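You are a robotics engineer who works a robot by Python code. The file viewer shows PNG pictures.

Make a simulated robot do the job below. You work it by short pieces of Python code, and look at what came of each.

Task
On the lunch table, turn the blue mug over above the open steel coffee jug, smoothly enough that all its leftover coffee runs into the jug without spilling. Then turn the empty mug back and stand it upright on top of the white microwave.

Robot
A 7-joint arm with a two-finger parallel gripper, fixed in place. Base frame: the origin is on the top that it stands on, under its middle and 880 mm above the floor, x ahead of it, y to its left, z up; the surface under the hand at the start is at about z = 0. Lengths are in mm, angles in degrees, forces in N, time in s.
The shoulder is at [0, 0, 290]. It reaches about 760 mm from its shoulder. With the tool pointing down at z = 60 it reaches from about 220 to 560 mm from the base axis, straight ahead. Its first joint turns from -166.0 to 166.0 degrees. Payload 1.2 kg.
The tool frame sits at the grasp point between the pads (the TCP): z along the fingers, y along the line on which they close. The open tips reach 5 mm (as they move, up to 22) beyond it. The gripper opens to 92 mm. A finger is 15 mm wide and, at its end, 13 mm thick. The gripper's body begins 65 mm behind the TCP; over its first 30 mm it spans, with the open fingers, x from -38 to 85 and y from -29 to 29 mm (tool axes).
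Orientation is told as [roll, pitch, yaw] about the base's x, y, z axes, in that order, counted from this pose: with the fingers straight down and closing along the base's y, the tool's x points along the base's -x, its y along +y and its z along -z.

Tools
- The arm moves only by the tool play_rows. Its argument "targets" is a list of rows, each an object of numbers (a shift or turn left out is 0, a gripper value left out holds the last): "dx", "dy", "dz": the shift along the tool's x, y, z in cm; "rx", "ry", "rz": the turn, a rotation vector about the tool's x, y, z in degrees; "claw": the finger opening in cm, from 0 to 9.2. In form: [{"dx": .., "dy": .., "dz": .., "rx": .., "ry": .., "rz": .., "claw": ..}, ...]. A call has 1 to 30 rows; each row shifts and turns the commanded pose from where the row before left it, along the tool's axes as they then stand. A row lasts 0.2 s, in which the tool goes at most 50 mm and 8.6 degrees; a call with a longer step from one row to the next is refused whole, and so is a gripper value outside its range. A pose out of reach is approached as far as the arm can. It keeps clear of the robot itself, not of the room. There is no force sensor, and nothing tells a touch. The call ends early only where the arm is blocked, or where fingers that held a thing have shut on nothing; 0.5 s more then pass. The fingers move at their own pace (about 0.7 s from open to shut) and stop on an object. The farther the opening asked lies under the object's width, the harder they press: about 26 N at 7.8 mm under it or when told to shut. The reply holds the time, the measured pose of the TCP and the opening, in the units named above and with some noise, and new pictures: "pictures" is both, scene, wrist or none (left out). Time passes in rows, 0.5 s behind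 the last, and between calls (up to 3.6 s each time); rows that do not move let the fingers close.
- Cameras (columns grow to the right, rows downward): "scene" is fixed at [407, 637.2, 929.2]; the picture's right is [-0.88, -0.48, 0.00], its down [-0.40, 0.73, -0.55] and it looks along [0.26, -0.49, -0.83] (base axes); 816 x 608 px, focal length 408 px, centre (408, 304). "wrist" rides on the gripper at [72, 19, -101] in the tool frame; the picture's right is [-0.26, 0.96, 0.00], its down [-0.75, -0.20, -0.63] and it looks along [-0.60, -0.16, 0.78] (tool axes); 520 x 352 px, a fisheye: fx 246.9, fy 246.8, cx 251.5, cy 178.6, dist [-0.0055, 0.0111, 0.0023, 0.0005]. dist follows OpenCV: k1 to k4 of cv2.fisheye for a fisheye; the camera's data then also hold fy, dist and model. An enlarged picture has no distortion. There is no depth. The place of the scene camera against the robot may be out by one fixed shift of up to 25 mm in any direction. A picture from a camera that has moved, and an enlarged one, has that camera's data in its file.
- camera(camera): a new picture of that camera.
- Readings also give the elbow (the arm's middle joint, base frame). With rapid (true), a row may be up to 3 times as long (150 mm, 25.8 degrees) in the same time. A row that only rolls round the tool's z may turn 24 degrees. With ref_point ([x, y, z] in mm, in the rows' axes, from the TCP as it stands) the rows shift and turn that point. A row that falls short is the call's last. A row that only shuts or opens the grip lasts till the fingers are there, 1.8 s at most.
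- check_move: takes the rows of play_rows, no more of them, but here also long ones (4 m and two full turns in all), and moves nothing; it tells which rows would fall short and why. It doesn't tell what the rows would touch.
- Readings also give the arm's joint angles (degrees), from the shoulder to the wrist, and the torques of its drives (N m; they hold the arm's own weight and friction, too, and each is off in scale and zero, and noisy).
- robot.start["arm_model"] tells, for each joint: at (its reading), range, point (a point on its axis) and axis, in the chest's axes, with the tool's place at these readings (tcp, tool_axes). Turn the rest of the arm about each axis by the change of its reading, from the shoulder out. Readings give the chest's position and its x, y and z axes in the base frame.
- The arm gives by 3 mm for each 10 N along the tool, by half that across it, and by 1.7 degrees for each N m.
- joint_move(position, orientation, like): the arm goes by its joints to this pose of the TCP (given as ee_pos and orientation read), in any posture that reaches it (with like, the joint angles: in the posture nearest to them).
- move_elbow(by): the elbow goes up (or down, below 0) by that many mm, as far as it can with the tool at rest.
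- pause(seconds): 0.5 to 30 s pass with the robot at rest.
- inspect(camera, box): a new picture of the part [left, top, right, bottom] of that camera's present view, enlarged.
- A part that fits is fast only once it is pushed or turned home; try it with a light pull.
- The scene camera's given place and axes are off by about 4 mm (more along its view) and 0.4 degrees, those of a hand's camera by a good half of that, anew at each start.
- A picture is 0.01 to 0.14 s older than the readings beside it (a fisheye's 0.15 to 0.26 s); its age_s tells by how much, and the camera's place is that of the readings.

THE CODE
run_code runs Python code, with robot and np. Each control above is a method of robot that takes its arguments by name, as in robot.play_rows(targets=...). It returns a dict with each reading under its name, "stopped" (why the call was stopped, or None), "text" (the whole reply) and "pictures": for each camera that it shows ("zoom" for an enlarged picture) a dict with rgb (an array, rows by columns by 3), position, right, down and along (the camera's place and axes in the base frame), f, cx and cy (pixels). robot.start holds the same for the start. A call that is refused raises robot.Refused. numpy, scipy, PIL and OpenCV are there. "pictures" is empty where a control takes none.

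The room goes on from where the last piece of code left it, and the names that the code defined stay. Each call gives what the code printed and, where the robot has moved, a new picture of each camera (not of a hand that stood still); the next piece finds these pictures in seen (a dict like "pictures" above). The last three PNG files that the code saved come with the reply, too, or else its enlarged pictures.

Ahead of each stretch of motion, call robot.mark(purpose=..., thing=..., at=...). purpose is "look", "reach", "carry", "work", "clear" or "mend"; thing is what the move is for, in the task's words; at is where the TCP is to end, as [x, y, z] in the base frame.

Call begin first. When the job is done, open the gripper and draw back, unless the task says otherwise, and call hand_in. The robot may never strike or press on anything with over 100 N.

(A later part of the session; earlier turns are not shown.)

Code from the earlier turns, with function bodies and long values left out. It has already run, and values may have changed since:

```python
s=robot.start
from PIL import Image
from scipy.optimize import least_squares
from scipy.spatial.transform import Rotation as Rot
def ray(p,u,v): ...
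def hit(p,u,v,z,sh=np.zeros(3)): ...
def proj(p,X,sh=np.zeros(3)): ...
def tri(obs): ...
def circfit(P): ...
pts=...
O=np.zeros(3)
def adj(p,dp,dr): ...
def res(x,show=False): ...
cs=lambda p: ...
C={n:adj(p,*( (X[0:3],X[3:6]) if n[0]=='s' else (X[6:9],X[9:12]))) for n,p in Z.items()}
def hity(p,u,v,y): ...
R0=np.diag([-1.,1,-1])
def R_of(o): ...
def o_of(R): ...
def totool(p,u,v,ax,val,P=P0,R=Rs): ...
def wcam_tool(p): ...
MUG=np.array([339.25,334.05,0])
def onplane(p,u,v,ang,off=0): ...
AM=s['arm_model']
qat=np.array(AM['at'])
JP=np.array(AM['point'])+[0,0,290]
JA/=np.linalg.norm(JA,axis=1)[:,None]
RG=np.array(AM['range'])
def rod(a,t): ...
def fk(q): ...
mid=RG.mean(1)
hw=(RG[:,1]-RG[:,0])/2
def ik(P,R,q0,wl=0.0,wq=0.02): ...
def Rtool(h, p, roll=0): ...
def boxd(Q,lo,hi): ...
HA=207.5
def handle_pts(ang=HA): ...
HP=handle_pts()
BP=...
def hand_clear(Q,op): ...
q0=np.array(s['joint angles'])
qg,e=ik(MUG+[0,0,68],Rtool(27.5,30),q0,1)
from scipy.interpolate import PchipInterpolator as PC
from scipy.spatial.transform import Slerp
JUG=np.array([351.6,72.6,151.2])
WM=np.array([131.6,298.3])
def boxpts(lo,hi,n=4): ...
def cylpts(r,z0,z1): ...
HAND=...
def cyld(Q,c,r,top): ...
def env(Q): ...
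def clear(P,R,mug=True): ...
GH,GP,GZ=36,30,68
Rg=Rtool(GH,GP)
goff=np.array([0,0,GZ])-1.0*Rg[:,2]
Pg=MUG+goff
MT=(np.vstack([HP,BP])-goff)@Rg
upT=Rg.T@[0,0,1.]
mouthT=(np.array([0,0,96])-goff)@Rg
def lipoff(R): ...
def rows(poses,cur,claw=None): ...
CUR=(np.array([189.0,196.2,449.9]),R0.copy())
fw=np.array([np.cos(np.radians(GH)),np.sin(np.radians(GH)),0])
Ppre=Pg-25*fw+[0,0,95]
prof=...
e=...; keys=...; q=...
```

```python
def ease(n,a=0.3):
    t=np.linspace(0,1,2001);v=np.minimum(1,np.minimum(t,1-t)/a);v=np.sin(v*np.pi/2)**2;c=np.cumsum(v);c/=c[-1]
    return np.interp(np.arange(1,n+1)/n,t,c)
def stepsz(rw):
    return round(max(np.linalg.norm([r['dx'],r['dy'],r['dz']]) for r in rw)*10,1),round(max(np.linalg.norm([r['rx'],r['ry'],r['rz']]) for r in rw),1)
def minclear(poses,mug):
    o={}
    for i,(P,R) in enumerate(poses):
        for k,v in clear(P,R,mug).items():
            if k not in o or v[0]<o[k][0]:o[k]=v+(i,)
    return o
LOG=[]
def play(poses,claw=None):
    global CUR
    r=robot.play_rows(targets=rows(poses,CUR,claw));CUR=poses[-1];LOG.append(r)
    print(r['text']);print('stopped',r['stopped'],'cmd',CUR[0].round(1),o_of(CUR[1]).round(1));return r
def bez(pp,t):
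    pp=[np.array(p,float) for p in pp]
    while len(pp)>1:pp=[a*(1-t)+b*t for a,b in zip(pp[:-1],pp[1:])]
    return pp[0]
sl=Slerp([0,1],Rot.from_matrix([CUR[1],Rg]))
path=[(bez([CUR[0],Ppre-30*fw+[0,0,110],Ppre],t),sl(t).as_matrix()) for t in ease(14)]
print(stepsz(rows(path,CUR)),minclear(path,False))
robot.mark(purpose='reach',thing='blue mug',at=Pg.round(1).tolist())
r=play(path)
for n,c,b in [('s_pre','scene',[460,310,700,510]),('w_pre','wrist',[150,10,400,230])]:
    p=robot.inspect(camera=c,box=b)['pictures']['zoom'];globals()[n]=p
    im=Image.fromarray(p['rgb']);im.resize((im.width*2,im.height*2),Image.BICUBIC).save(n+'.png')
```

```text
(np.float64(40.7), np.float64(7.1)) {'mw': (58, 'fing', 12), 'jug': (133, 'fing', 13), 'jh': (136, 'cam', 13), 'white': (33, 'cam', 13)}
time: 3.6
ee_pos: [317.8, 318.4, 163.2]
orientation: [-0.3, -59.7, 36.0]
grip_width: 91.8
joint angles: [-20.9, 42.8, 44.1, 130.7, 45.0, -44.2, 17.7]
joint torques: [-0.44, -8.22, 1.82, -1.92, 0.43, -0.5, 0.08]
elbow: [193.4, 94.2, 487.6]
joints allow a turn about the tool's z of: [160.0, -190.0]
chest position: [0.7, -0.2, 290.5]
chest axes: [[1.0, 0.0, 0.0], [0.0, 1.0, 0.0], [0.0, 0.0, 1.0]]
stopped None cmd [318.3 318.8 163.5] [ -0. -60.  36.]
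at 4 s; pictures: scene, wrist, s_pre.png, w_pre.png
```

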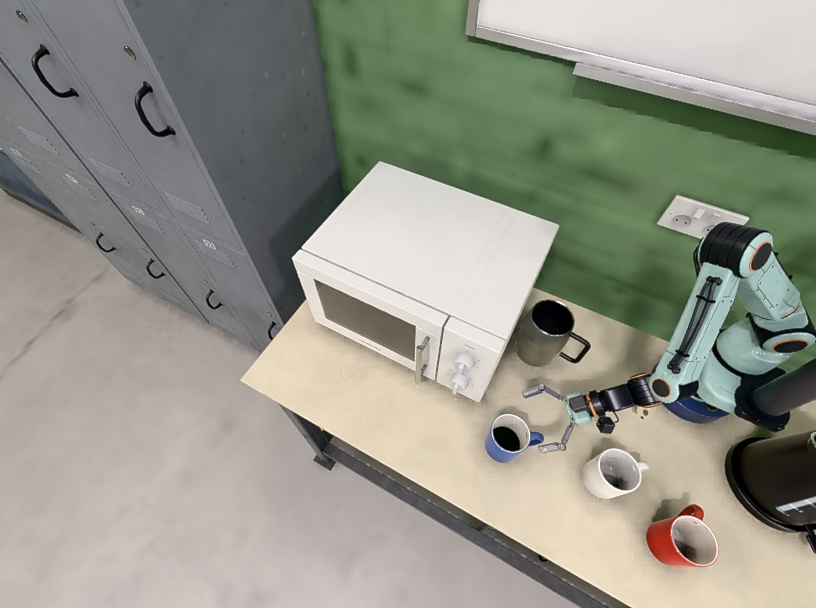

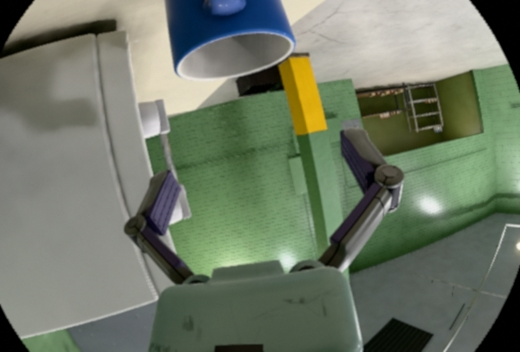

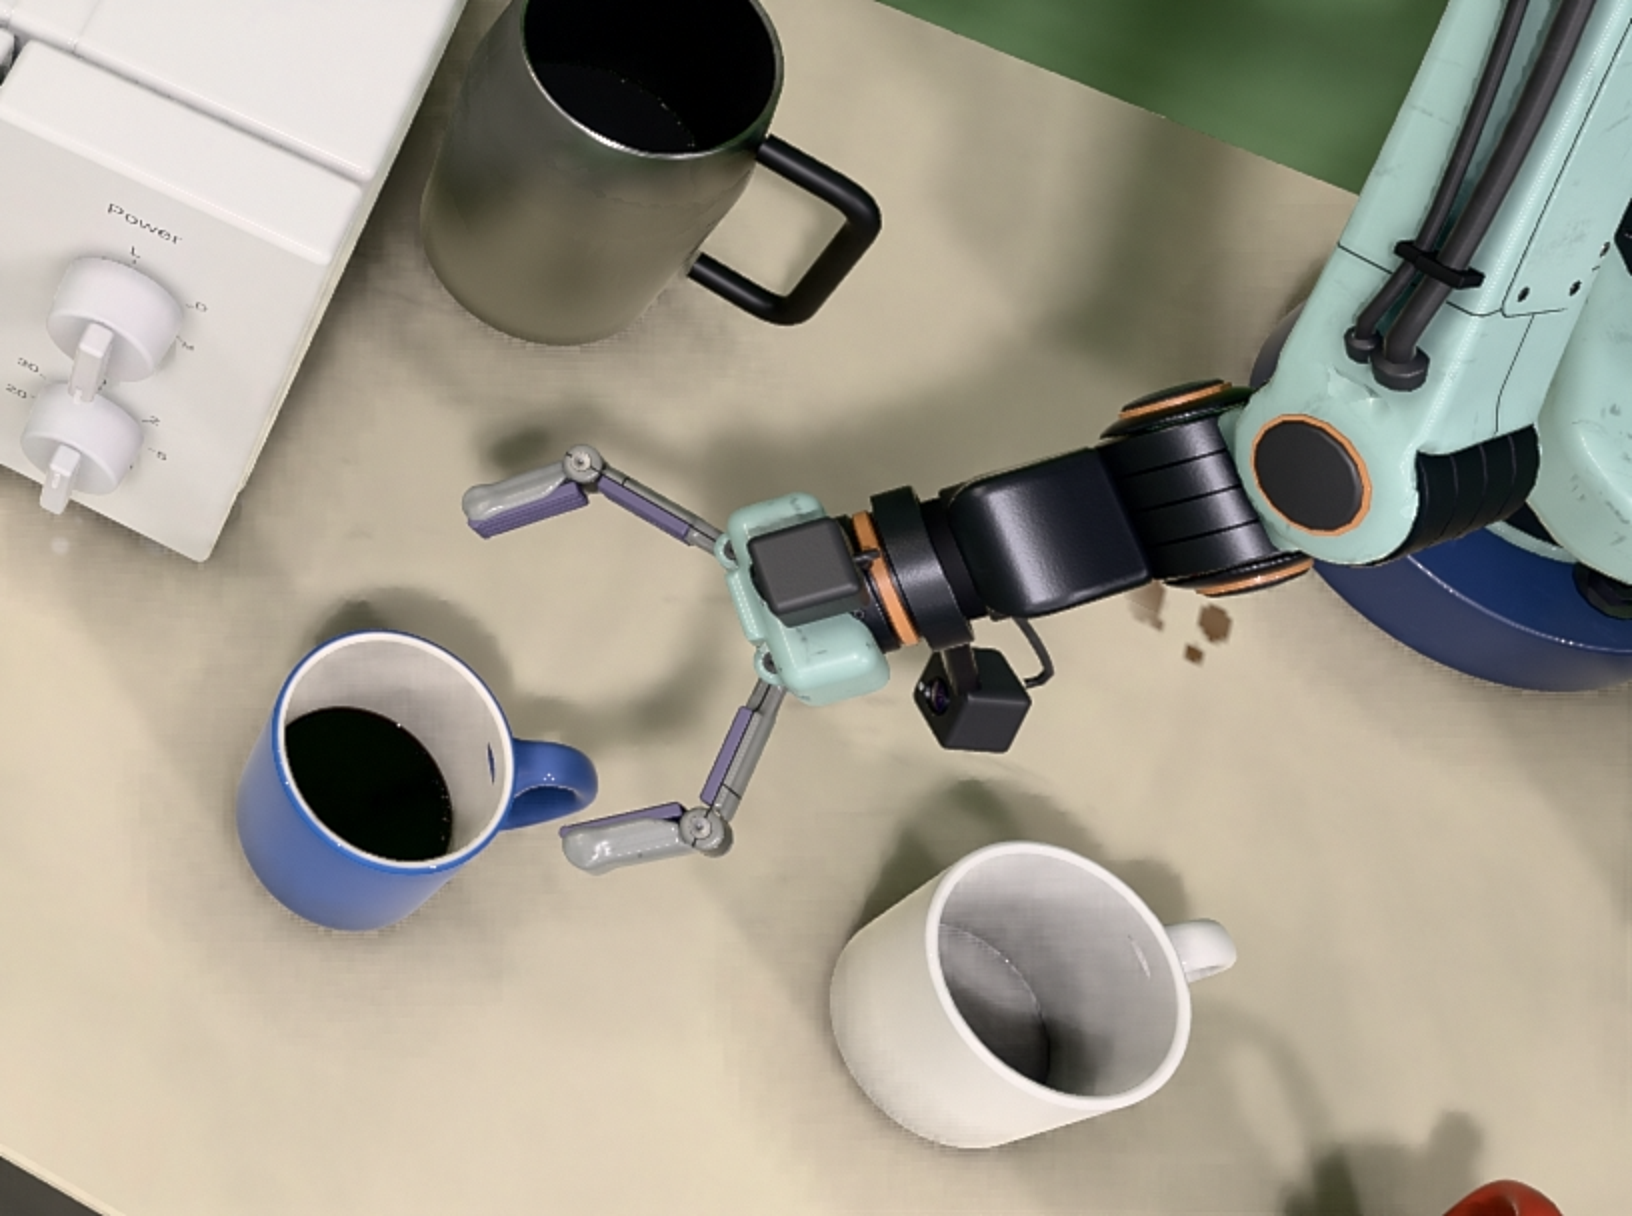

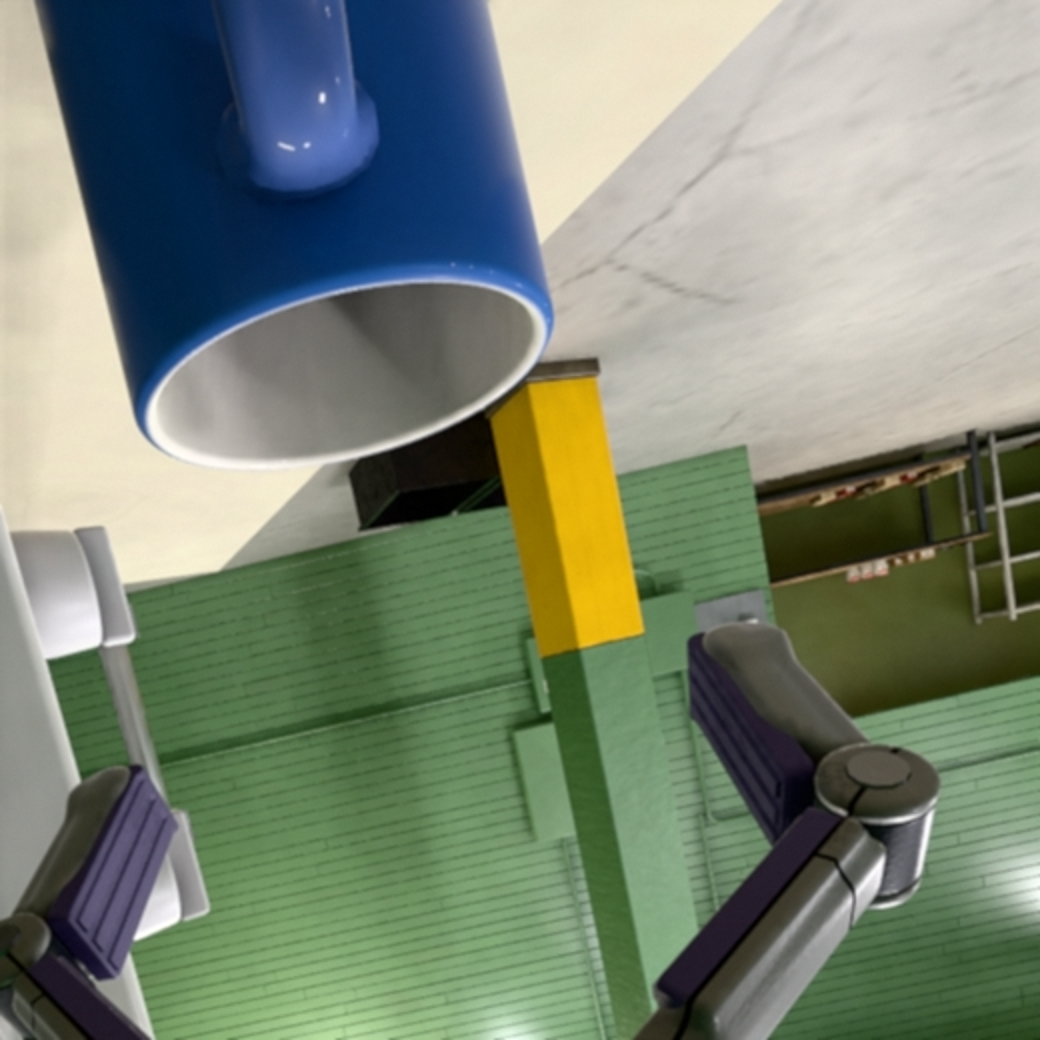

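```python
rim=[(136,412),(152,443),(190,464),(260,470),(340,461),(420,439),(490,406),(535,365),(553,320)]
for z in (92,94,95,96,98):print(z,circfit(np.array([hit(w_pre,u/2,v/2,z) for u,v in rim])))
wh=[(147,420),(160,390),(200,352),(260,316),(340,287),(420,277),(480,280),(525,295),(545,325),(530,362),(490,402),(420,436),(340,458),(260,467),(190,460),(157,441)]
for z in (92,94,95,96,98):print('wh',z,circfit(np.array([hit(w_pre,u/2,v/2,z) for u,v in wh])))
# side silhouettes: distance of the rays from the assumed axis
for uv in [(42,0),(85,190),(133,395),(488,0),(520,150),(550,295)]:
    d=ray(w_pre,uv[0]/2,uv[1]/2);o=w_pre['position']-MUG;n=np.array([-d[1],d[0],0]);n/=np.linalg.norm(n);t=-(o[:2]@d[:2])/(d[:2]@d[:2]);print(uv,round(o@n,1),round(o[2]+t*d[2],1))
Pm=np.array(r['ee_pos']);Rm=R_of(r['orientation']);sp=cs(s_pre)
print([totool(sp,u/2,v/2,0,x,Pm,Rm) for u,v,x in [(581,463,-11),(701,827,-11),(470,520,-7.5),(560,829,-7.5)]])
print('cam',[totool(sp,u/2,v/2,0,x,Pm,Rm) for u,v,x in [(937,695,72),(1005,752,95),(1030,700,75),(945,748,85)]])
print('mw corner',tri([(C['s_mw'],497,568,O),(seen['wrist'],127,31,O)]),tri([(C['w_mw1'],201.5,48.5,O),(seen['wrist'],127,31,O)]))
print(w_pre['position'],Pm+Rm@[72,19,-101])
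```

```text
92 (array([346.1, 339.8]), np.float64(40.5), np.float64(0.43))
94 (array([341.4, 337.2]), np.float64(39.1), np.float64(0.42))
95 (array([339. , 335.8]), np.float64(38.4), np.float64(0.41))
96 (array([336.7, 334.5]), np.float64(37.8), np.float64(0.4))
98 (array([331.9, 331.9]), np.float64(36.4), np.float64(0.39))
wh 92 (array([345.8, 339.8]), np.float64(38.7), np.float64(0.52))
wh 94 (array([341.1, 337.2]), np.float64(37.4), np.float64(0.5))
wh 95 (array([338.8, 335.9]), np.float64(36.7), np.float64(0.49))
wh 96 (array([336.4, 334.6]), np.float64(36.1), np.float64(0.48))
wh 98 (array([331.7, 331.9]), np.float64(34.8), np.float64(0.46))
(42, 0) -34.5 26.5
(85, 190) -35.5 56.2
(133, 395) -36.4 90.0
(488, 0) 39.1 45.3
(520, 150) 39.7 68.4
(550, 295) 40.1 91.5
[array([-11. , -53.4, -37.1]), array([-11. ,  56.7, -37.6]), array([ -7.5, -47.5,   1.4]), array([-7.5, 47.4,  1.6])]
cam [array([  72. ,   20.2, -104.7]), array([  95. ,   36.3, -115.9]), array([  75. ,   27.5, -129. ]), array([  85. ,   33. , -100.5])]
mw corner (array([418.95016793, 275.98323537,  18.84880812]), [np.float64(1.8332882479184767), np.float64(1.8332882479185253)]) (array([421.34273462, 276.02839233,  16.1483464 ]), [np.float64(1.8021210032142592), np.float64(1.8021210032142403)])
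[207.6 262.4 150.7] [206.45483839 261.64164717 151.94191977]
at 4 s; pictures: none, as the robot has not moved
```

```python
MUG=np.array([339.6,335.1,0]);Pg=MUG+goff
HAND['cam']=boxpts((60,0,-133),(98,42,-90))
path=[(bez([CUR[0],Pg-14*fw+[0,0,22],Pg],t),Rg) for t in ease(8,.4)]
print(stepsz(rows(path,CUR)),minclear(path,False))
for P,R in path:print(hand_clear((np.vstack([HP,BP])+MUG-P)@R,92))
robot.mark(purpose='reach',thing='blue mug',at=Pg.round(1).tolist())
r=play(path)
ok=r['stopped'] is None and np.linalg.norm(np.array(r['ee_pos'])-Pg)<2.5
w_open=robot.inspect(camera='wrist',box=[110,20,420,290])['pictures']['zoom']
if ok:
    r=robot.play_rows(targets=[{'claw':6.2}]);LOG.append(r);print(r['text'])
def snap(n,c,b,k=1.5):
    p=robot.inspect(camera=c,box=b)['pictures']['zoom'];globals()[n]=p
    im=Image.fromarray(p['rgb']);im.resize((int(im.width*k),int(im.height*k)),Image.BICUBIC).save(n+'.png')
snap('s_g','scene',[460,370,660,510],2);snap('w_g','wrist',[110,20,420,290],2)
```

```text
(np.float64(23.2), np.float64(0.0)) {'mw': (44, 'fing', 6), 'jug': (129, 'wrist', 5), 'jh': (112, 'wrist', 6), 'white': (10, 'cam', 3)}
{'palm': 98.6, 'body': 95.8, 'bbox': 74.4, 'link': 81.2}
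{'palm': 85.8, 'body': 83.8, 'bbox': 64.4, 'link': 68.8}
{'palm': 63.8, 'body': 63.9, 'bbox': 48.6, 'link': 48.2}
{'palm': 43.3, 'body': 44.4, 'bbox': 33.0, 'link': 31.4}
{'palm': 28.1, 'body': 26.4, 'bbox': 19.5, 'link': 21.1}
{'palm': 17.3, 'body': 14.0, 'bbox': 9.4, 'link': 13.6}
{'palm': 11.9, 'body': 8.9, 'bbox': 4.7, 'link': 10.2}
{'palm': 11.1, 'body': 8.1, 'bbox': 4.0, 'link': 9.7}
time: 5.5
ee_pos: [338.0, 335.5, 68.3]
orientation: [-0.2, -59.7, 36.0]
grip_width: 91.8
joint angles: [-24.3, 62.6, 36.5, 118.7, 40.1, -55.9, 9.3]
joint torques: [-0.35, -9.93, 2.32, -1.26, 0.16, -0.56, 0.02]
elbow: [235.0, 127.8, 402.2]
joints allow a turn about the tool's z of: [250.0, -210.0]
chest position: [0.7, -0.2, 290.5]
chest axes: [[1.0, 0.0, 0.0], [0.0, 1.0, 0.0], [0.0, 0.0, 1.0]]
stopped None cmd [338.9 334.6  68.5] [ -0. -60.  36.]
time: 6.2
ee_pos: [339.6, 336.0, 70.8]
orientation: [-0.3, -59.8, 36.4]
grip_width: 78.5
joint angles: [-24.0, 62.3, 36.1, 118.7, 38.2, -55.9, 7.5]
joint torques: [-0.26, -9.4, 2.29, -0.61, 0.12, -0.44, 0.11]
elbow: [236.2, 125.4, 400.9]
joints allow a turn about the tool's z of: [250.0, -210.0]
chest position: [0.7, -0.2, 290.5]
chest axes: [[1.0, 0.0, 0.0], [0.0, 1.0, 0.0], [0.0, 0.0, 1.0]]
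at 6 s; pictures: scene, wrist, s_g.png, w_g.png
```

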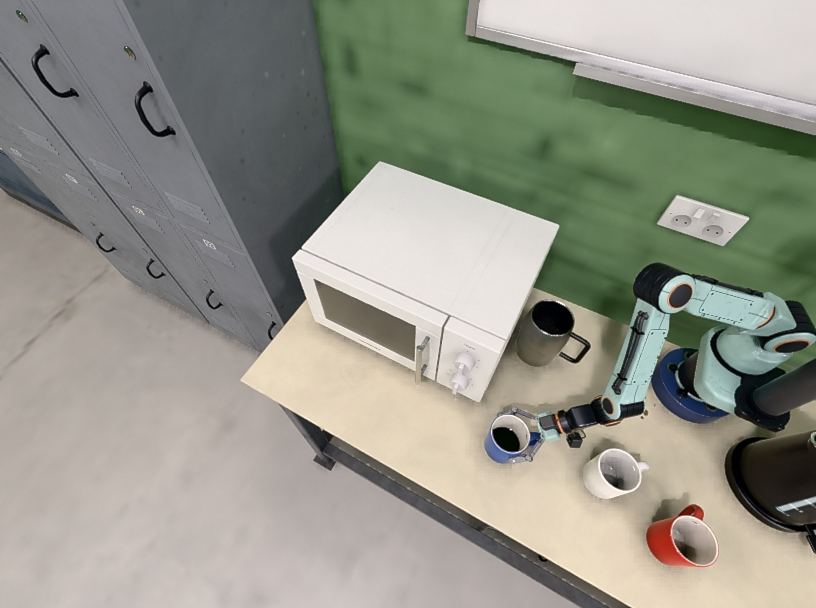

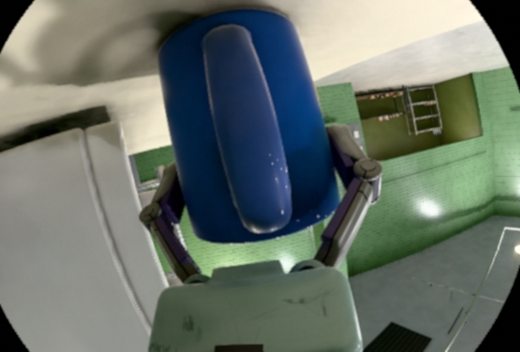

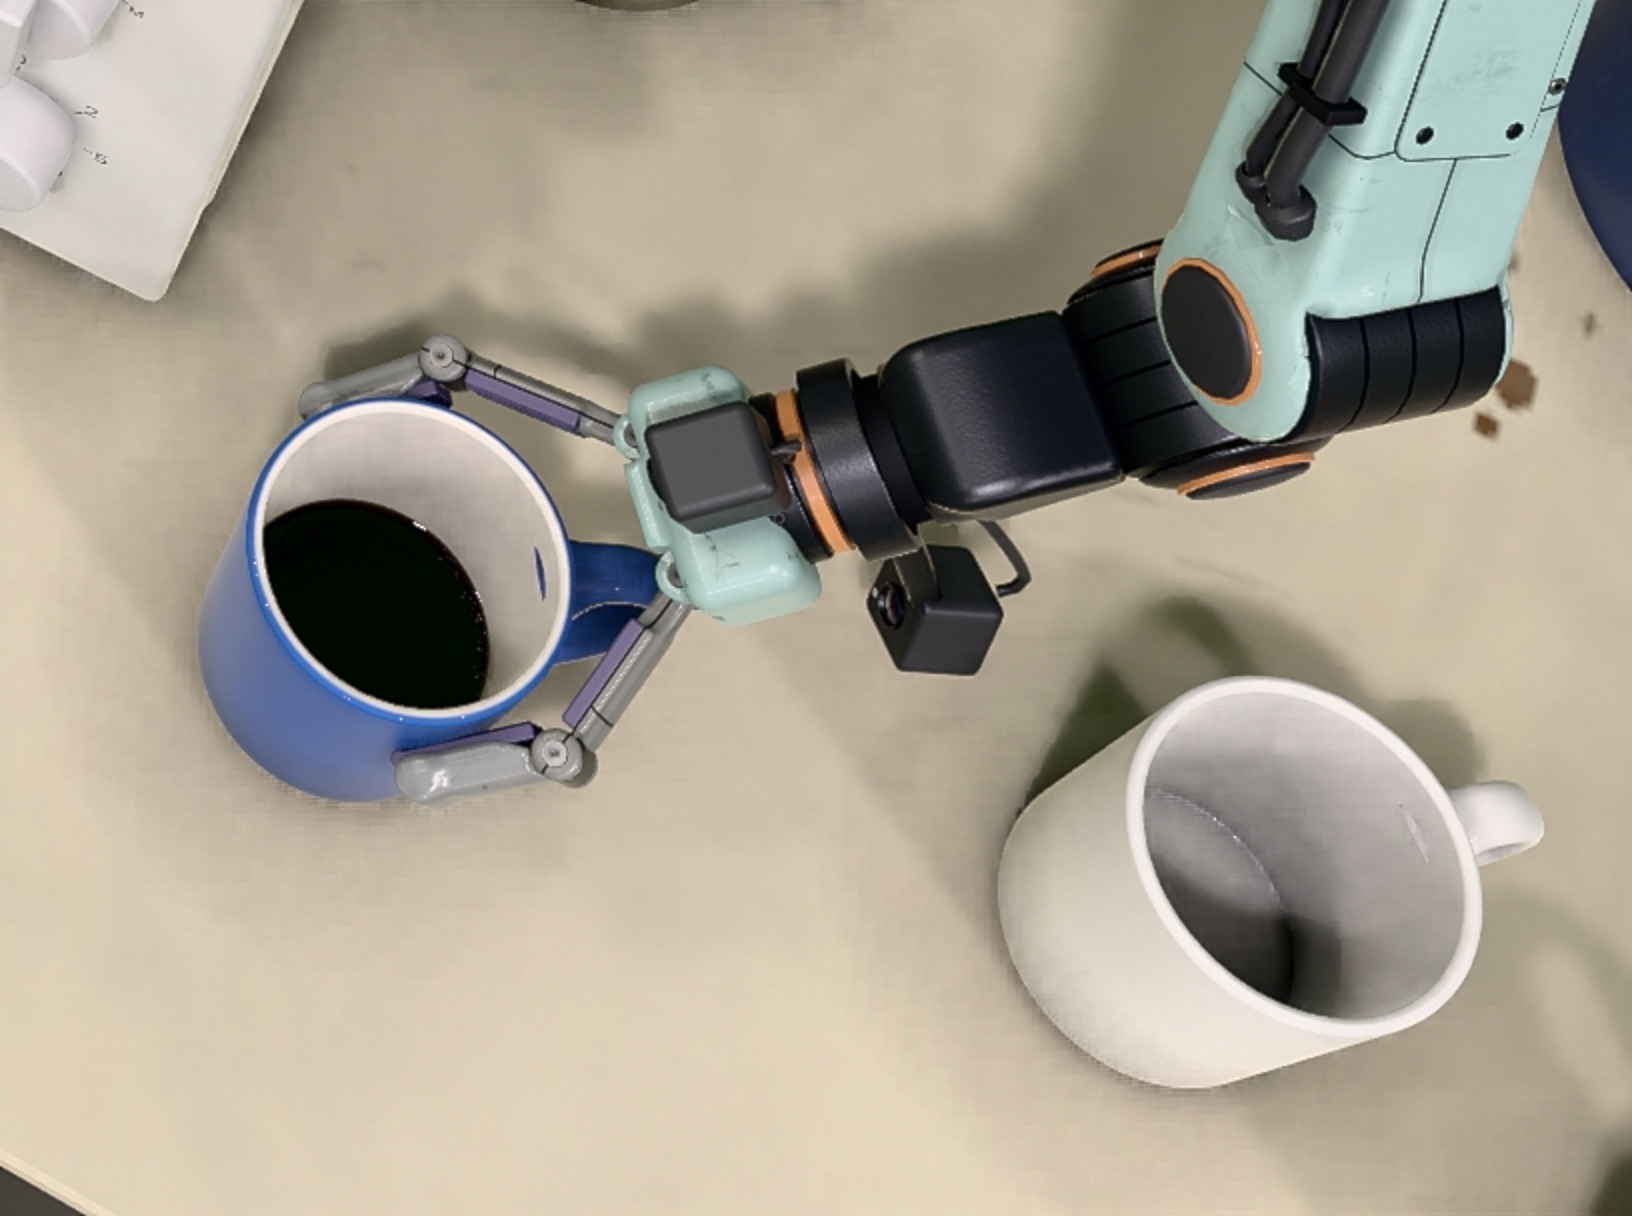

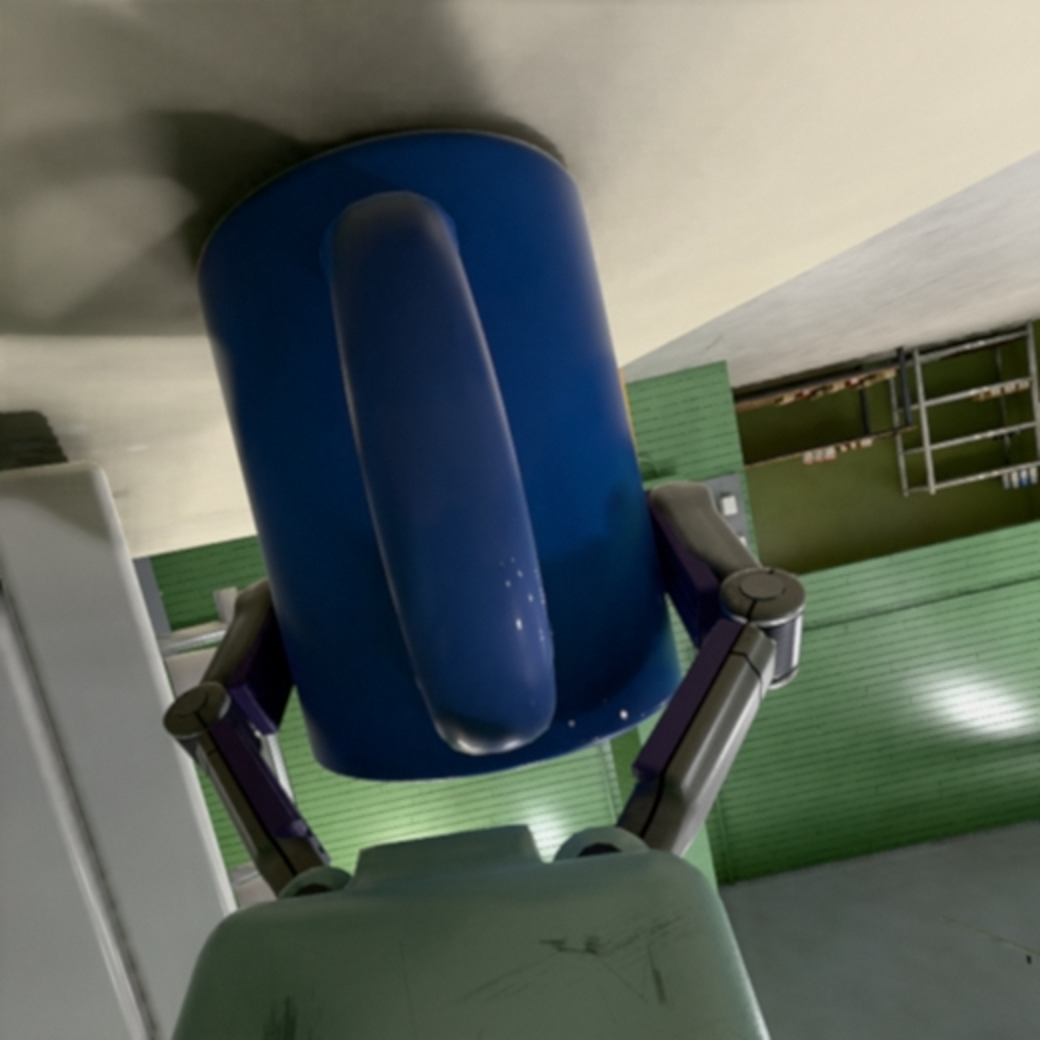

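```python
Pm=np.array(r['ee_pos']);Rm=R_of(r['orientation']);sp=cs(s_g);PG,RGm=Pm.copy(),Rm.copy()
rimg=[(385,398),(320,412),(270,455),(246,530),(256,600),(305,672),(370,710),(440,724),(510,705),(556,655),(573,575),(556,505),(515,452),(455,412)]
c=circfit(np.array([hit(sp,u/2,v/2,95.6) for u,v in rimg]));print(c)
print('axis at tcp height in tool',Rm.T@(np.r_[c[0],Pm[2]]-Pm))
print([totool(sp,u/2,v/2,0,x,Pm,Rm) for u,v,x in [(441,356,-11),(556,752,-11),(393,755,-7.5),(530,724,-7.5)]])
mg=np.array([339.6,334.9,0]);goff2=PG-mg
MT=(np.vstack([HP,BP])-goff2)@RGm;upT=RGm.T@[0,0,1.];mouthT=(np.array([0,0,95.6])-goff2)@RGm;botT=(-goff2)@RGm
H=-48
prof=np.array([(55,32,14,70),(80,35,13,43),(97,35,12,33),(112,33,12,28),(130,26,10,25),(150,13,12,25),(165,0,16,30),(177,-14,20,38)],float)
pf=PC(prof[:,0],prof[:,1:])
def pourpose(ro):
    q_,l,lz=pf(ro);R=Rtool(H,q_,-ro);lo,th,psi=lipoff(R)
    return JUG+[-l*np.cos(np.radians(psi))-2,-l*np.sin(np.radians(psi)),lz]-lo,R
Pe,Re=pourpose(55)
def sm(t,a,b):x=np.clip((t-a)/(b-a),0,1);return x*x*(3-2*x)
def carry(t):
    P=bez([CUR[0],CUR[0]+[0,0,190],[325,260,300],[322,60,275],Pe],t)
    return P,Rtool(GH+(H-GH)*sm(t,.06,.8),30+2*sm(t,.6,1),-55*sm(t,.55,1.0))
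path=[carry(t) for t in ease(30,.18)]
print(stepsz(rows(path,CUR)),minclear(path,True))
q=np.array(r['joint angles'])
for P,R in path+[pourpose(x) for x in np.linspace(60,177,14)]:
    q,e=ik(P,R,q,0,.05);print(P.round(),round(lipoff(R)[1]),q.round(),round(e,1))
print(robot.check_move(targets=rows(path,CUR))['text'])
print(robot.check_move(targets=rows(path[1::2]+[pourpose(x) for x in np.linspace(60,177,14)],CUR))['text'])
```

```text
(array([339.6, 335.8]), np.float64(39.5), np.float64(0.29))
axis at tcp height in tool [ 0.05970031 -0.16151363 -0.10173111]
[array([-11. , -47.6, -31.2]), array([-11. ,  48.9, -31.8]), array([-7.5, 40.1,  7.6]), array([ -7.5,  40.8, -26.8])]
(np.float64(24.0), np.float64(7.3)) {'mw': (42, 'fing', 5), 'jug': (22, 'mug', 23), 'jh': (40, 'mug', 22), 'white': (14, 'cam', 0)}
[339. 335.  69.] 0 [-24.  62.  36. 119.  39. -56.   8.] 0.0
[339. 335.  75.] 0 [-24.  61.  37. 119.  39. -56.   9.] 0.0
[339. 334.  88.] 0 [-23.  59.  38. 121.  40. -54.   9.] 0.0
[339. 333. 108.] 0 [-22.  55.  39. 122.  40. -51.  10.] 0.0
[338. 331. 132.] 0 [-21.  50.  41. 124.  42. -48.  12.] 0.0
[338. 326. 155.] 0 [-21.  46.  43. 126.  45. -44.  16.] 0.0
[337. 320. 176.] 0 [-22.  42.  44. 126.  49. -39.  21.] 0.0
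[336. 312. 194.] 0 [-23.  38.  45. 127.  53. -34.  27.] 0.0
[335. 303. 210.] 0 [-25.  36.  46. 127.  58. -28.  33.] 0.0
[334. 292. 224.] 0 [-27.  34.  46. 126.  63. -22.  38.] 0.0
[333. 280. 236.] 0 [-29.  32.  46. 125.  68. -15.  42.] 0.0
[332. 267. 246.] 0 [-31.  32.  46. 123.  73.  -9.  46.] 0.0
[330. 252. 254.] 0 [-33.  31.  46. 121.  77.  -3.  49.] 0.0
[329. 236. 260.] 0 [-34.  31.  45. 119.  81.   2.  51.] 0.0
[328. 219. 265.] 0 [-35.  31.  44. 118.  84.   7.  53.] 0.0
[327. 201. 268.] 0 [-38.  30.  38. 117.  84.  12.  55.] 0.0
[326. 182. 270.] 1 [-41.  29.  33. 116.  84.  16.  55.] 0.0
[325. 164. 270.] 3 [-42.  29.  29. 116.  84.  20.  54.] 0.0
[324. 145. 270.] 7 [-41.  28.  27. 116.  84.  22.  51.] 0.0
[323. 126. 268.] 13 [-40.  28.  27. 118.  84.  24.  46.] 0.0
[322. 108. 265.] 19 [-38.  27.  26. 120.  82.  24.  41.] 0.0
[321.  90. 262.] 25 [-36.  25.  25. 123.  80.  24.  35.] 0.0
[320.  74. 257.] 31 [-34.  24.  25. 127.  77.  22.  30.] 0.0
[320.  59. 252.] 37 [-32.  23.  24. 130.  75.  20.  25.] 0.0
[319.  46. 246.] 41 [-30.  22.  24. 133.  73.  18.  21.] 0.0
[318.  36. 240.] 45 [-29.  22.  23. 135.  71.  17.  18.] 0.0
[317.  30. 235.] 46 [-28.  22.  23. 136.  71.  15.  18.] 0.0
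[317.  27. 232.] 46 [-28.  23.  23. 137.  70.  15.  18.] 0.0
[317.  26. 231.] 46 [-28.  23.  23. 137.  70.  14.  18.] 0.0
[317.  25. 231.] 46 [-28.  23.  23. 137.  70.  14.  18.] 0.0
[318.  26. 227.] 50 [-27.  23.  23. 137.  69.  14.  13.] 0.0
[321.  26. 222.] 57 [-26.  23.  22. 136.  67.  13.   4.] 0.0
[326.  27. 218.] 64 [-26.  24.  22. 135.  67.  13.  -6.] 0.0
[330.  29. 216.] 71 [-26.  25.  22. 134.  67.  13. -16.] 0.0
[335.  31. 215.] 77 [-26.  26.  21. 133.  67.  12. -25.] 0.0
[339.  34. 215.] 84 [-27.  27.  21. 132.  68.  12. -35.] 0.0
[343.  37. 216.] 91 [-28.  28.  20. 130.  70.  12. -43.] 0.0
[347.  44. 217.] 99 [-31.  31.  19. 129.  73.  12. -51.] 0.0
[349.  50. 219.] 108 [-34.  35.  18. 127.  78.  11. -58.] 0.0
[350.  57. 220.] 118 [-38.  39.  16. 126.  83.  11. -64.] 0.0
[351.  64. 221.] 128 [-47.  44.   7. 124.  84.  12. -70.] 0.0
[350.  70. 221.] 139 [-57.  50.  -3. 122.  84.  14. -76.] 0.0
[348.  75. 223.] 151 [-65.  58. -12. 120.  84.  17. -82.] 0.0
[344.  80. 224.] 164 [-72.  69. -21. 116.  84.  21. -88.] 0.0
every row is in reach
every row is in reach
at 6 s; pictures: scene, wrist
```

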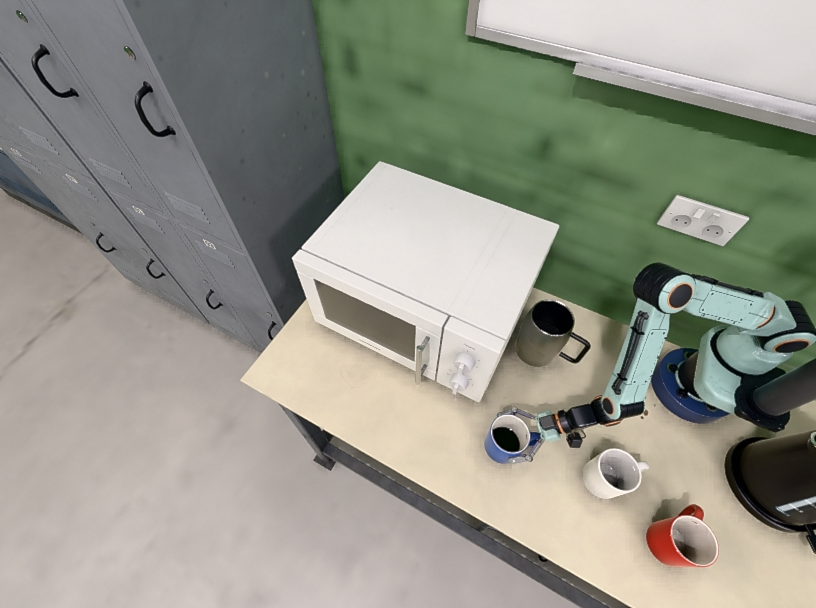

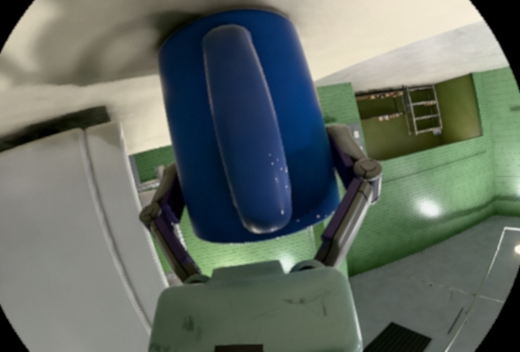

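```python
def carry(t):
    P=bez([CUR0+0,CUR0+[0,0,190],[325,240,295],[322,60,272],Pe],t)
    return P,Rtool(GH+(H-GH)*sm(t,.06,.95),30+2*sm(t,.6,1),-55*sm(t,.58,1.0))
CUR0=CUR[0].copy()
path=[carry(t) for t in ease(30,.22)]
print(stepsz(rows(path,CUR)),minclear(path,True))
ck=robot.check_move(targets=rows(path,CUR))['text'];print(ck)
if ck.startswith('every') and minclear(path,True)['jug'][0]>15:
    robot.mark(purpose='carry',thing='blue mug',at=Pe.round(1).tolist())
    r=play(path)
    snap('s_p','scene',[490,230,680,380],2);snap('w_p','wrist',[110,20,420,290],2);snap('w_j','wrist',[280,0,520,200],2)
```

```text
(np.float64(24.0), np.float64(7.2)) {'mw': (41, 'fing', 6), 'jug': (19, 'mug', 23), 'jh': (37, 'mug', 22), 'white': (14, 'cam', 0)}
every row is in reach
time: 12.4
ee_pos: [317.1, 24.4, 232.1]
orientation: [-52.6, -29.2, 21.4]
grip_width: 78.5
joint angles: [-32.1, 22.1, 17.6, 137.0, 67.9, 14.6, 18.3]
joint torques: [-0.2, -7.61, -0.27, -1.72, 2.17, -0.29, -0.01]
elbow: [109.9, 79.8, 548.8]
joints allow a turn about the tool's z of: [150.0, -190.0]
chest position: [0.7, -0.2, 290.5]
chest axes: [[1.0, 0.0, 0.0], [0.0, 1.0, 0.0], [0.0, 0.0, 1.0]]
stopped None cmd [316.9  25.4 230.9] [-52.7 -29.1  21.6]
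at 12 s; pictures: scene, wrist, s_p.png, w_p.png, w_j.png
```

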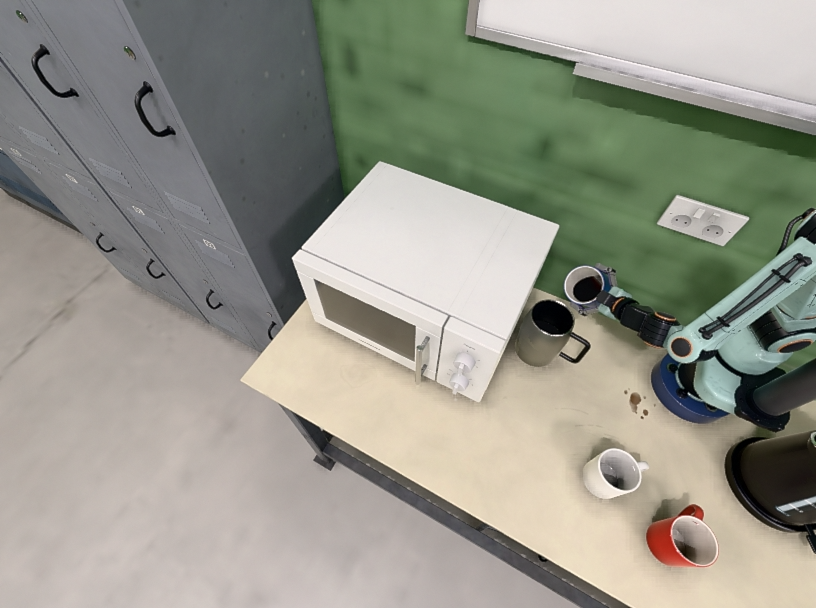

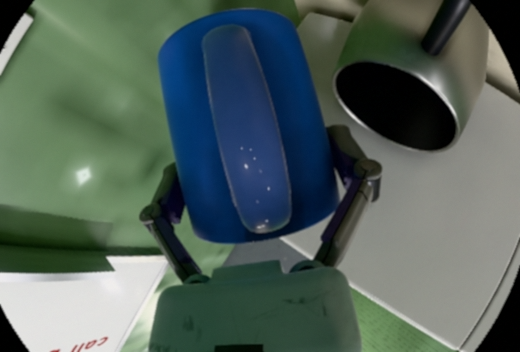

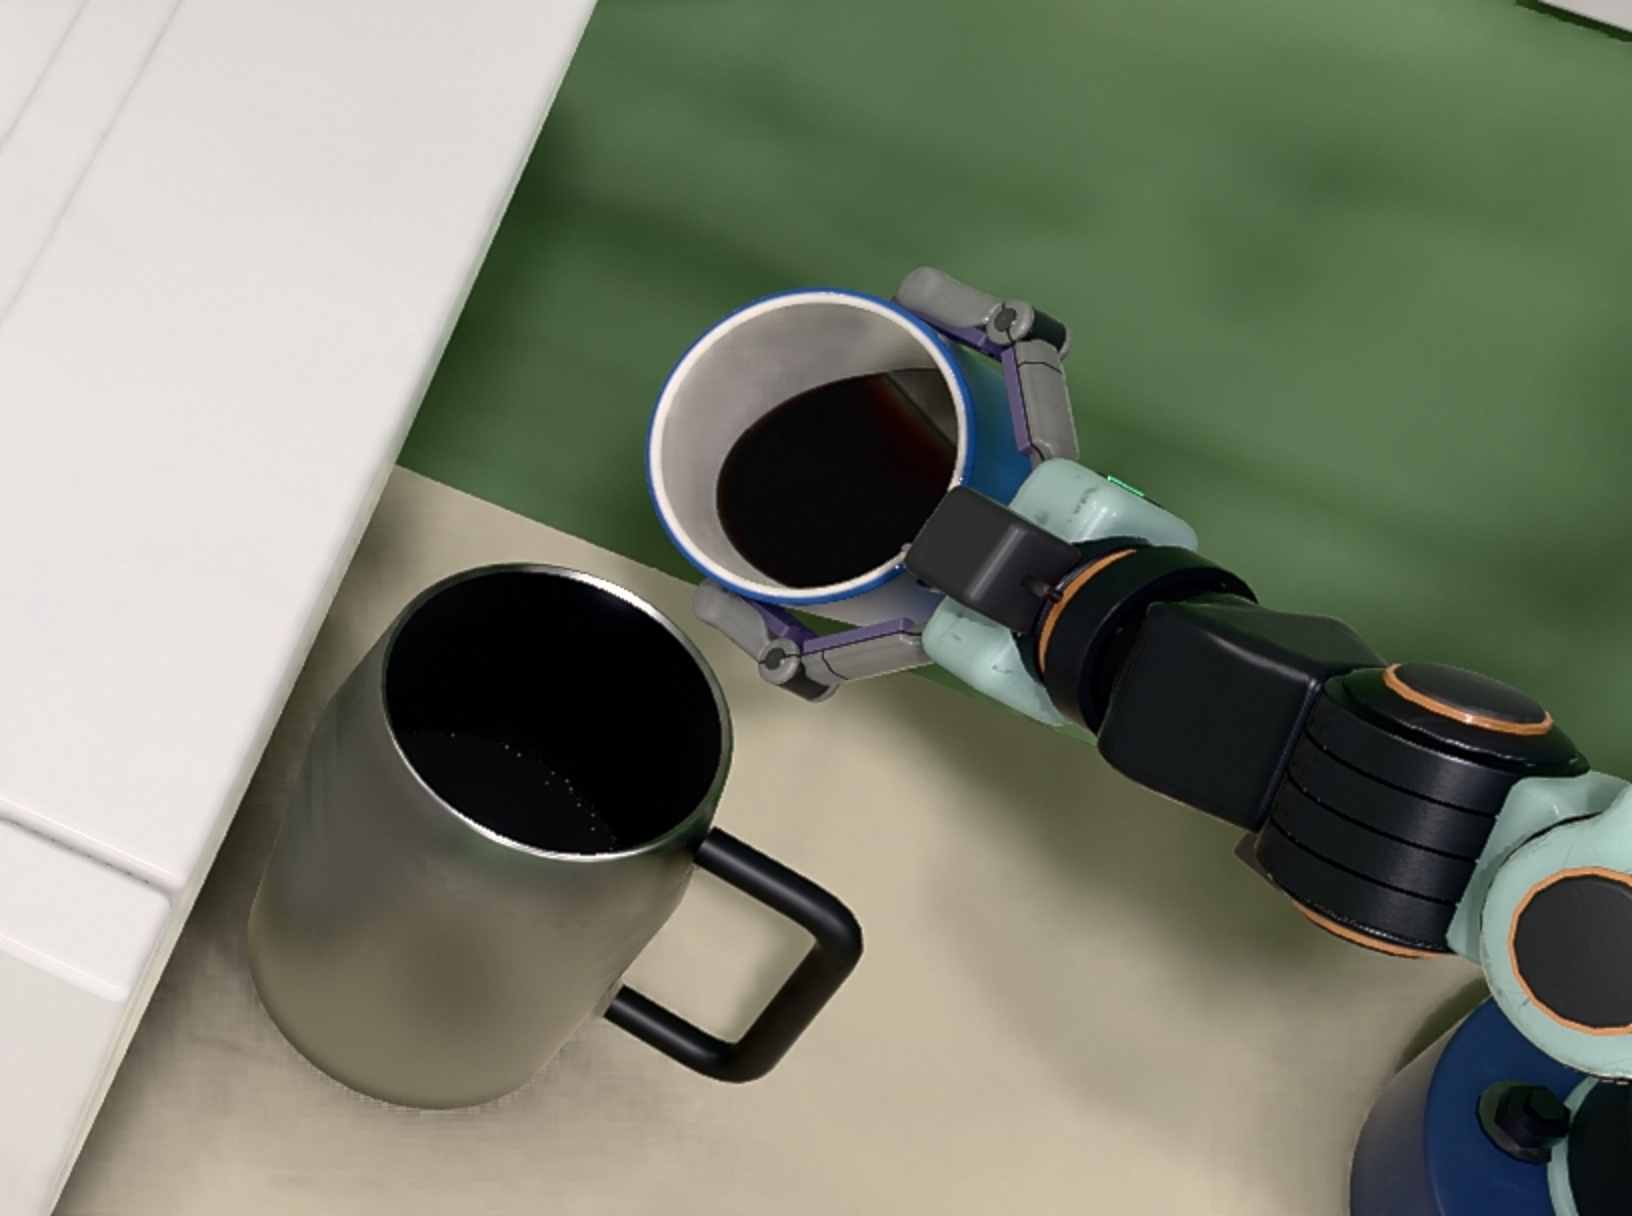

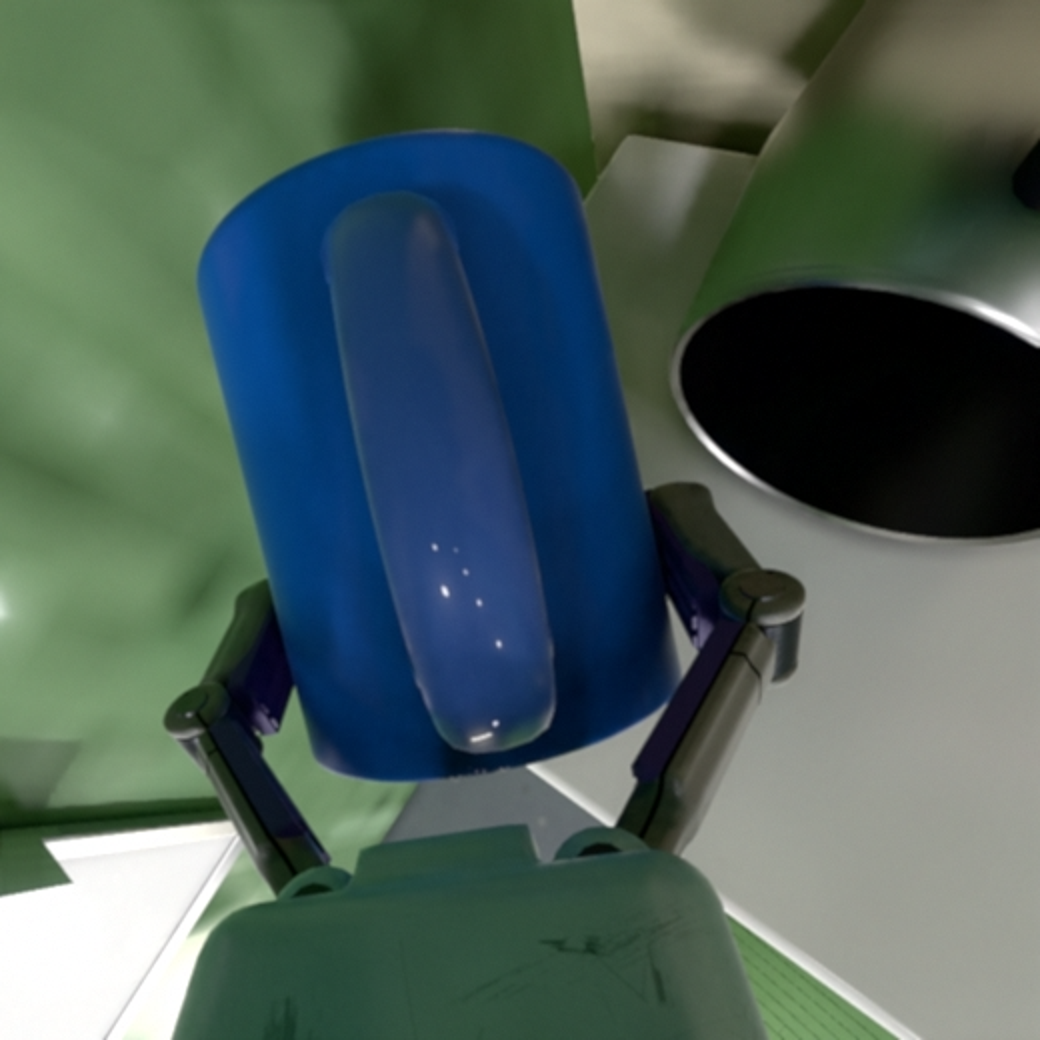

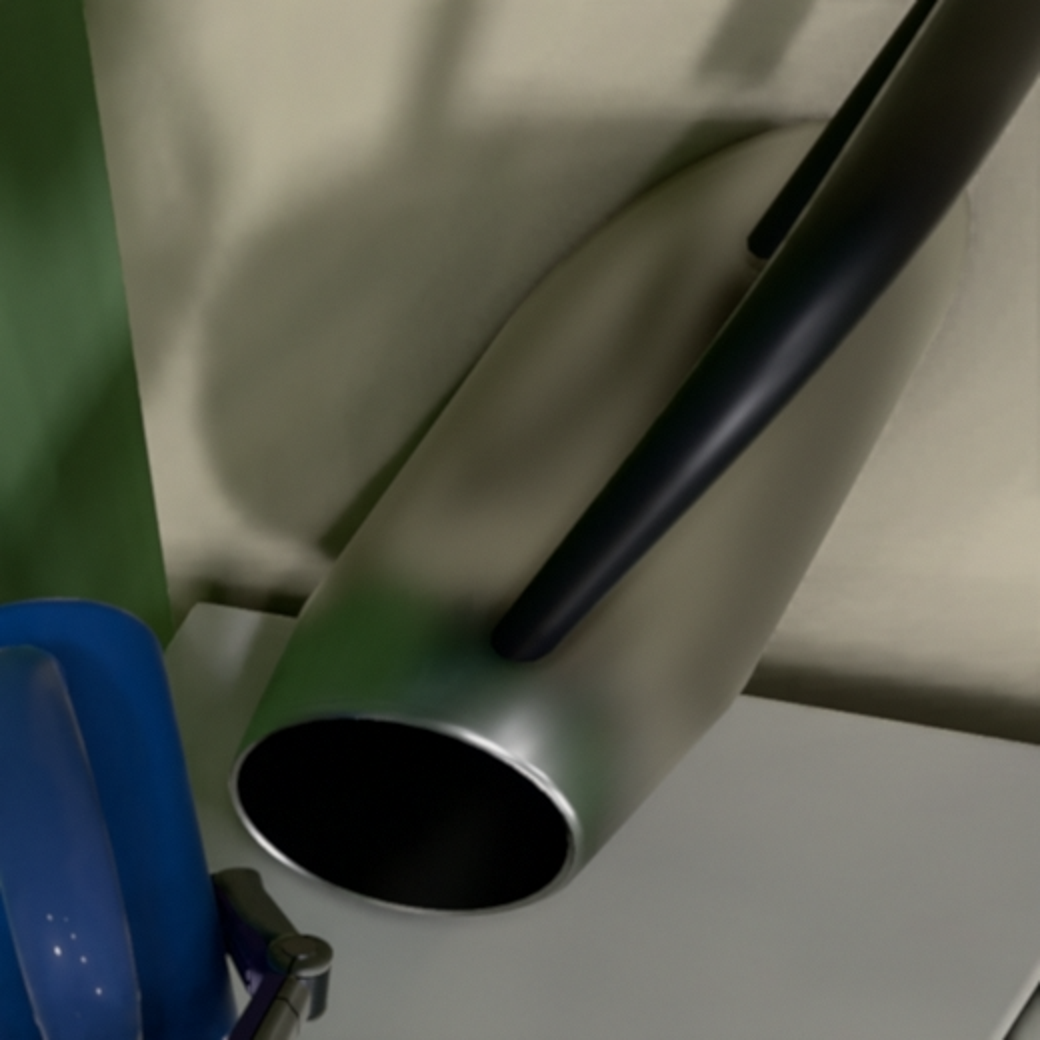

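```python
jr=[(229,787),(245,750),(290,721),(350,710),(420,717),(490,741),(545,778),(577,820),(581,855),(560,890),(510,909),(450,914),(380,905),(310,877),(255,836)]
for z in (147,149,151,153,155):print(z,circfit(np.array([hit(w_j,u/2,v/2,z) for u,v in jr])),circfit(np.array([hit(C['s_jug'],u,v,z) for u,v in pts['s_jug']])))
def hitx(p,u,v,x):
    d=ray(p,u,v);return p['position']+d*(x-p['position'][0])/d[0]
print([hitx(w_p,u/2,v/2,422).round(1) for u,v in [(537,767),(610,818),(728,897),(915,1038)]])
Pm=np.array(r['ee_pos']);Rm=R_of(r['orientation']);lo,th,psi=lipoff(Rm);print('lip',Pm+lo,th,psi)
print('mouth px',proj(cs(s_p),Pm+Rm@mouthT)*2,'seen',(810,446))
# roll schedule: slow through the pouring range, quicker once it is empty
tt=[0,.5,1.3,2.2,3.2,4.2,5.2,6.0];rr=[55,59,74,88,103,117,128,131]
sch=PC([-.2]+tt+[6.2],[55]+rr+[131])
p1=[pourpose(float(sch(t))) for t in np.arange(1,31)*.2]
print([round(lipoff(R)[1]) for P,R in p1]);print(stepsz(rows(p1,CUR)),minclear(p1,True))
print(robot.check_move(targets=rows(p1,CUR))['text'])
```

```text
147 (array([355.9,  71.4]), np.float64(47.1), np.float64(0.46)) (array([351.2,  69.6]), np.float64(48.0), np.float64(0.64))
149 (array([352.6,  71.6]), np.float64(46.0), np.float64(0.45)) (array([351.3,  71.1]), np.float64(47.8), np.float64(0.64))
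151 (array([349.2,  71.8]), np.float64(44.9), np.float64(0.44)) (array([351.5,  72.5]), np.float64(47.7), np.float64(0.64))
153 (array([345.8,  71.9]), np.float64(43.9), np.float64(0.43)) (array([351.6,  74. ]), np.float64(47.6), np.float64(0.63))
155 (array([342.4,  72.1]), np.float64(42.8), np.float64(0.42)) (array([351.8,  75.5]), np.float64(47.5), np.float64(0.63))
[array([422. ,  39.1, 263.7]), array([422. ,  69. , 263.2]), array([422. , 110.1, 261.6]), array([422. , 164.4, 263.1])]
lip [341.87679051  60.10142141 222.46977572] 46.356857703765044 54.76629293794128
mouth px [[812.68718535 437.17548311]] seen (810, 446)
[47, 49, 51, 53, 56, 60, 62, 65, 67, 69, 72, 74, 76, 78, 80, 83, 85, 87, 89, 92, 94, 96, 99, 101, 103, 104, 105, 106, 107, 107]
(np.float64(2.9), np.float64(4.2)) {'mw': (22, 'fing', 26), 'jug': (12, 'fing', 12), 'jh': (36, 'fing', 12), 'white': (200, 'wrist', 28)}
every row is in reach
at 12 s; pictures: scene, wrist
```

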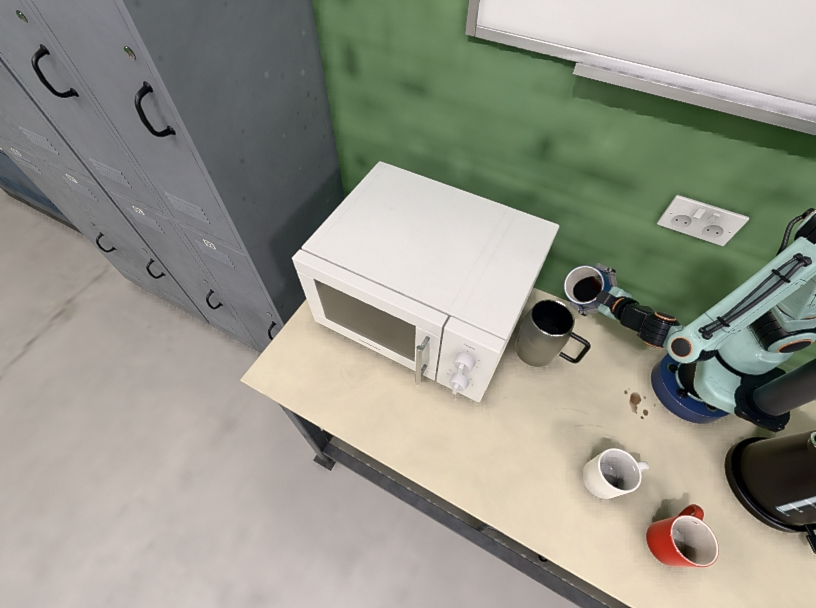

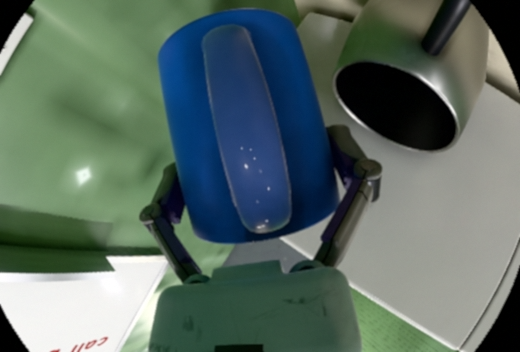

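```python
robot.mark(purpose='work',thing='blue mug, poured into the steel coffee jug',at=p1[-1][0].round(1).tolist())
r=play(p1)
snap('s_p2','scene',[490,230,680,380],2);snap('w_p2','wrist',[110,20,420,290],2)
```

```text
time: 18.8
ee_pos: [348.3, 47.9, 218.1]
orientation: [-58.0, 36.4, 62.3]
grip_width: 78.5
joint angles: [-41.0, 33.3, 9.2, 127.9, 72.5, 12.3, -56.5]
joint torques: [-0.43, -9.24, -1.06, -1.68, 2.34, -0.2, -0.11]
elbow: [134.8, 125.6, 517.2]
joints allow a turn about the tool's z of: [230.0, -110.0]
chest position: [0.7, -0.2, 290.5]
chest axes: [[1.0, 0.0, 0.0], [0.0, 1.0, 0.0], [0.0, 0.0, 1.0]]
stopped None cmd [349.   49.7 218.8] [-57.7  36.3  62.5]
at 19 s; pictures: scene, wrist, s_p2.png, w_p2.png
```

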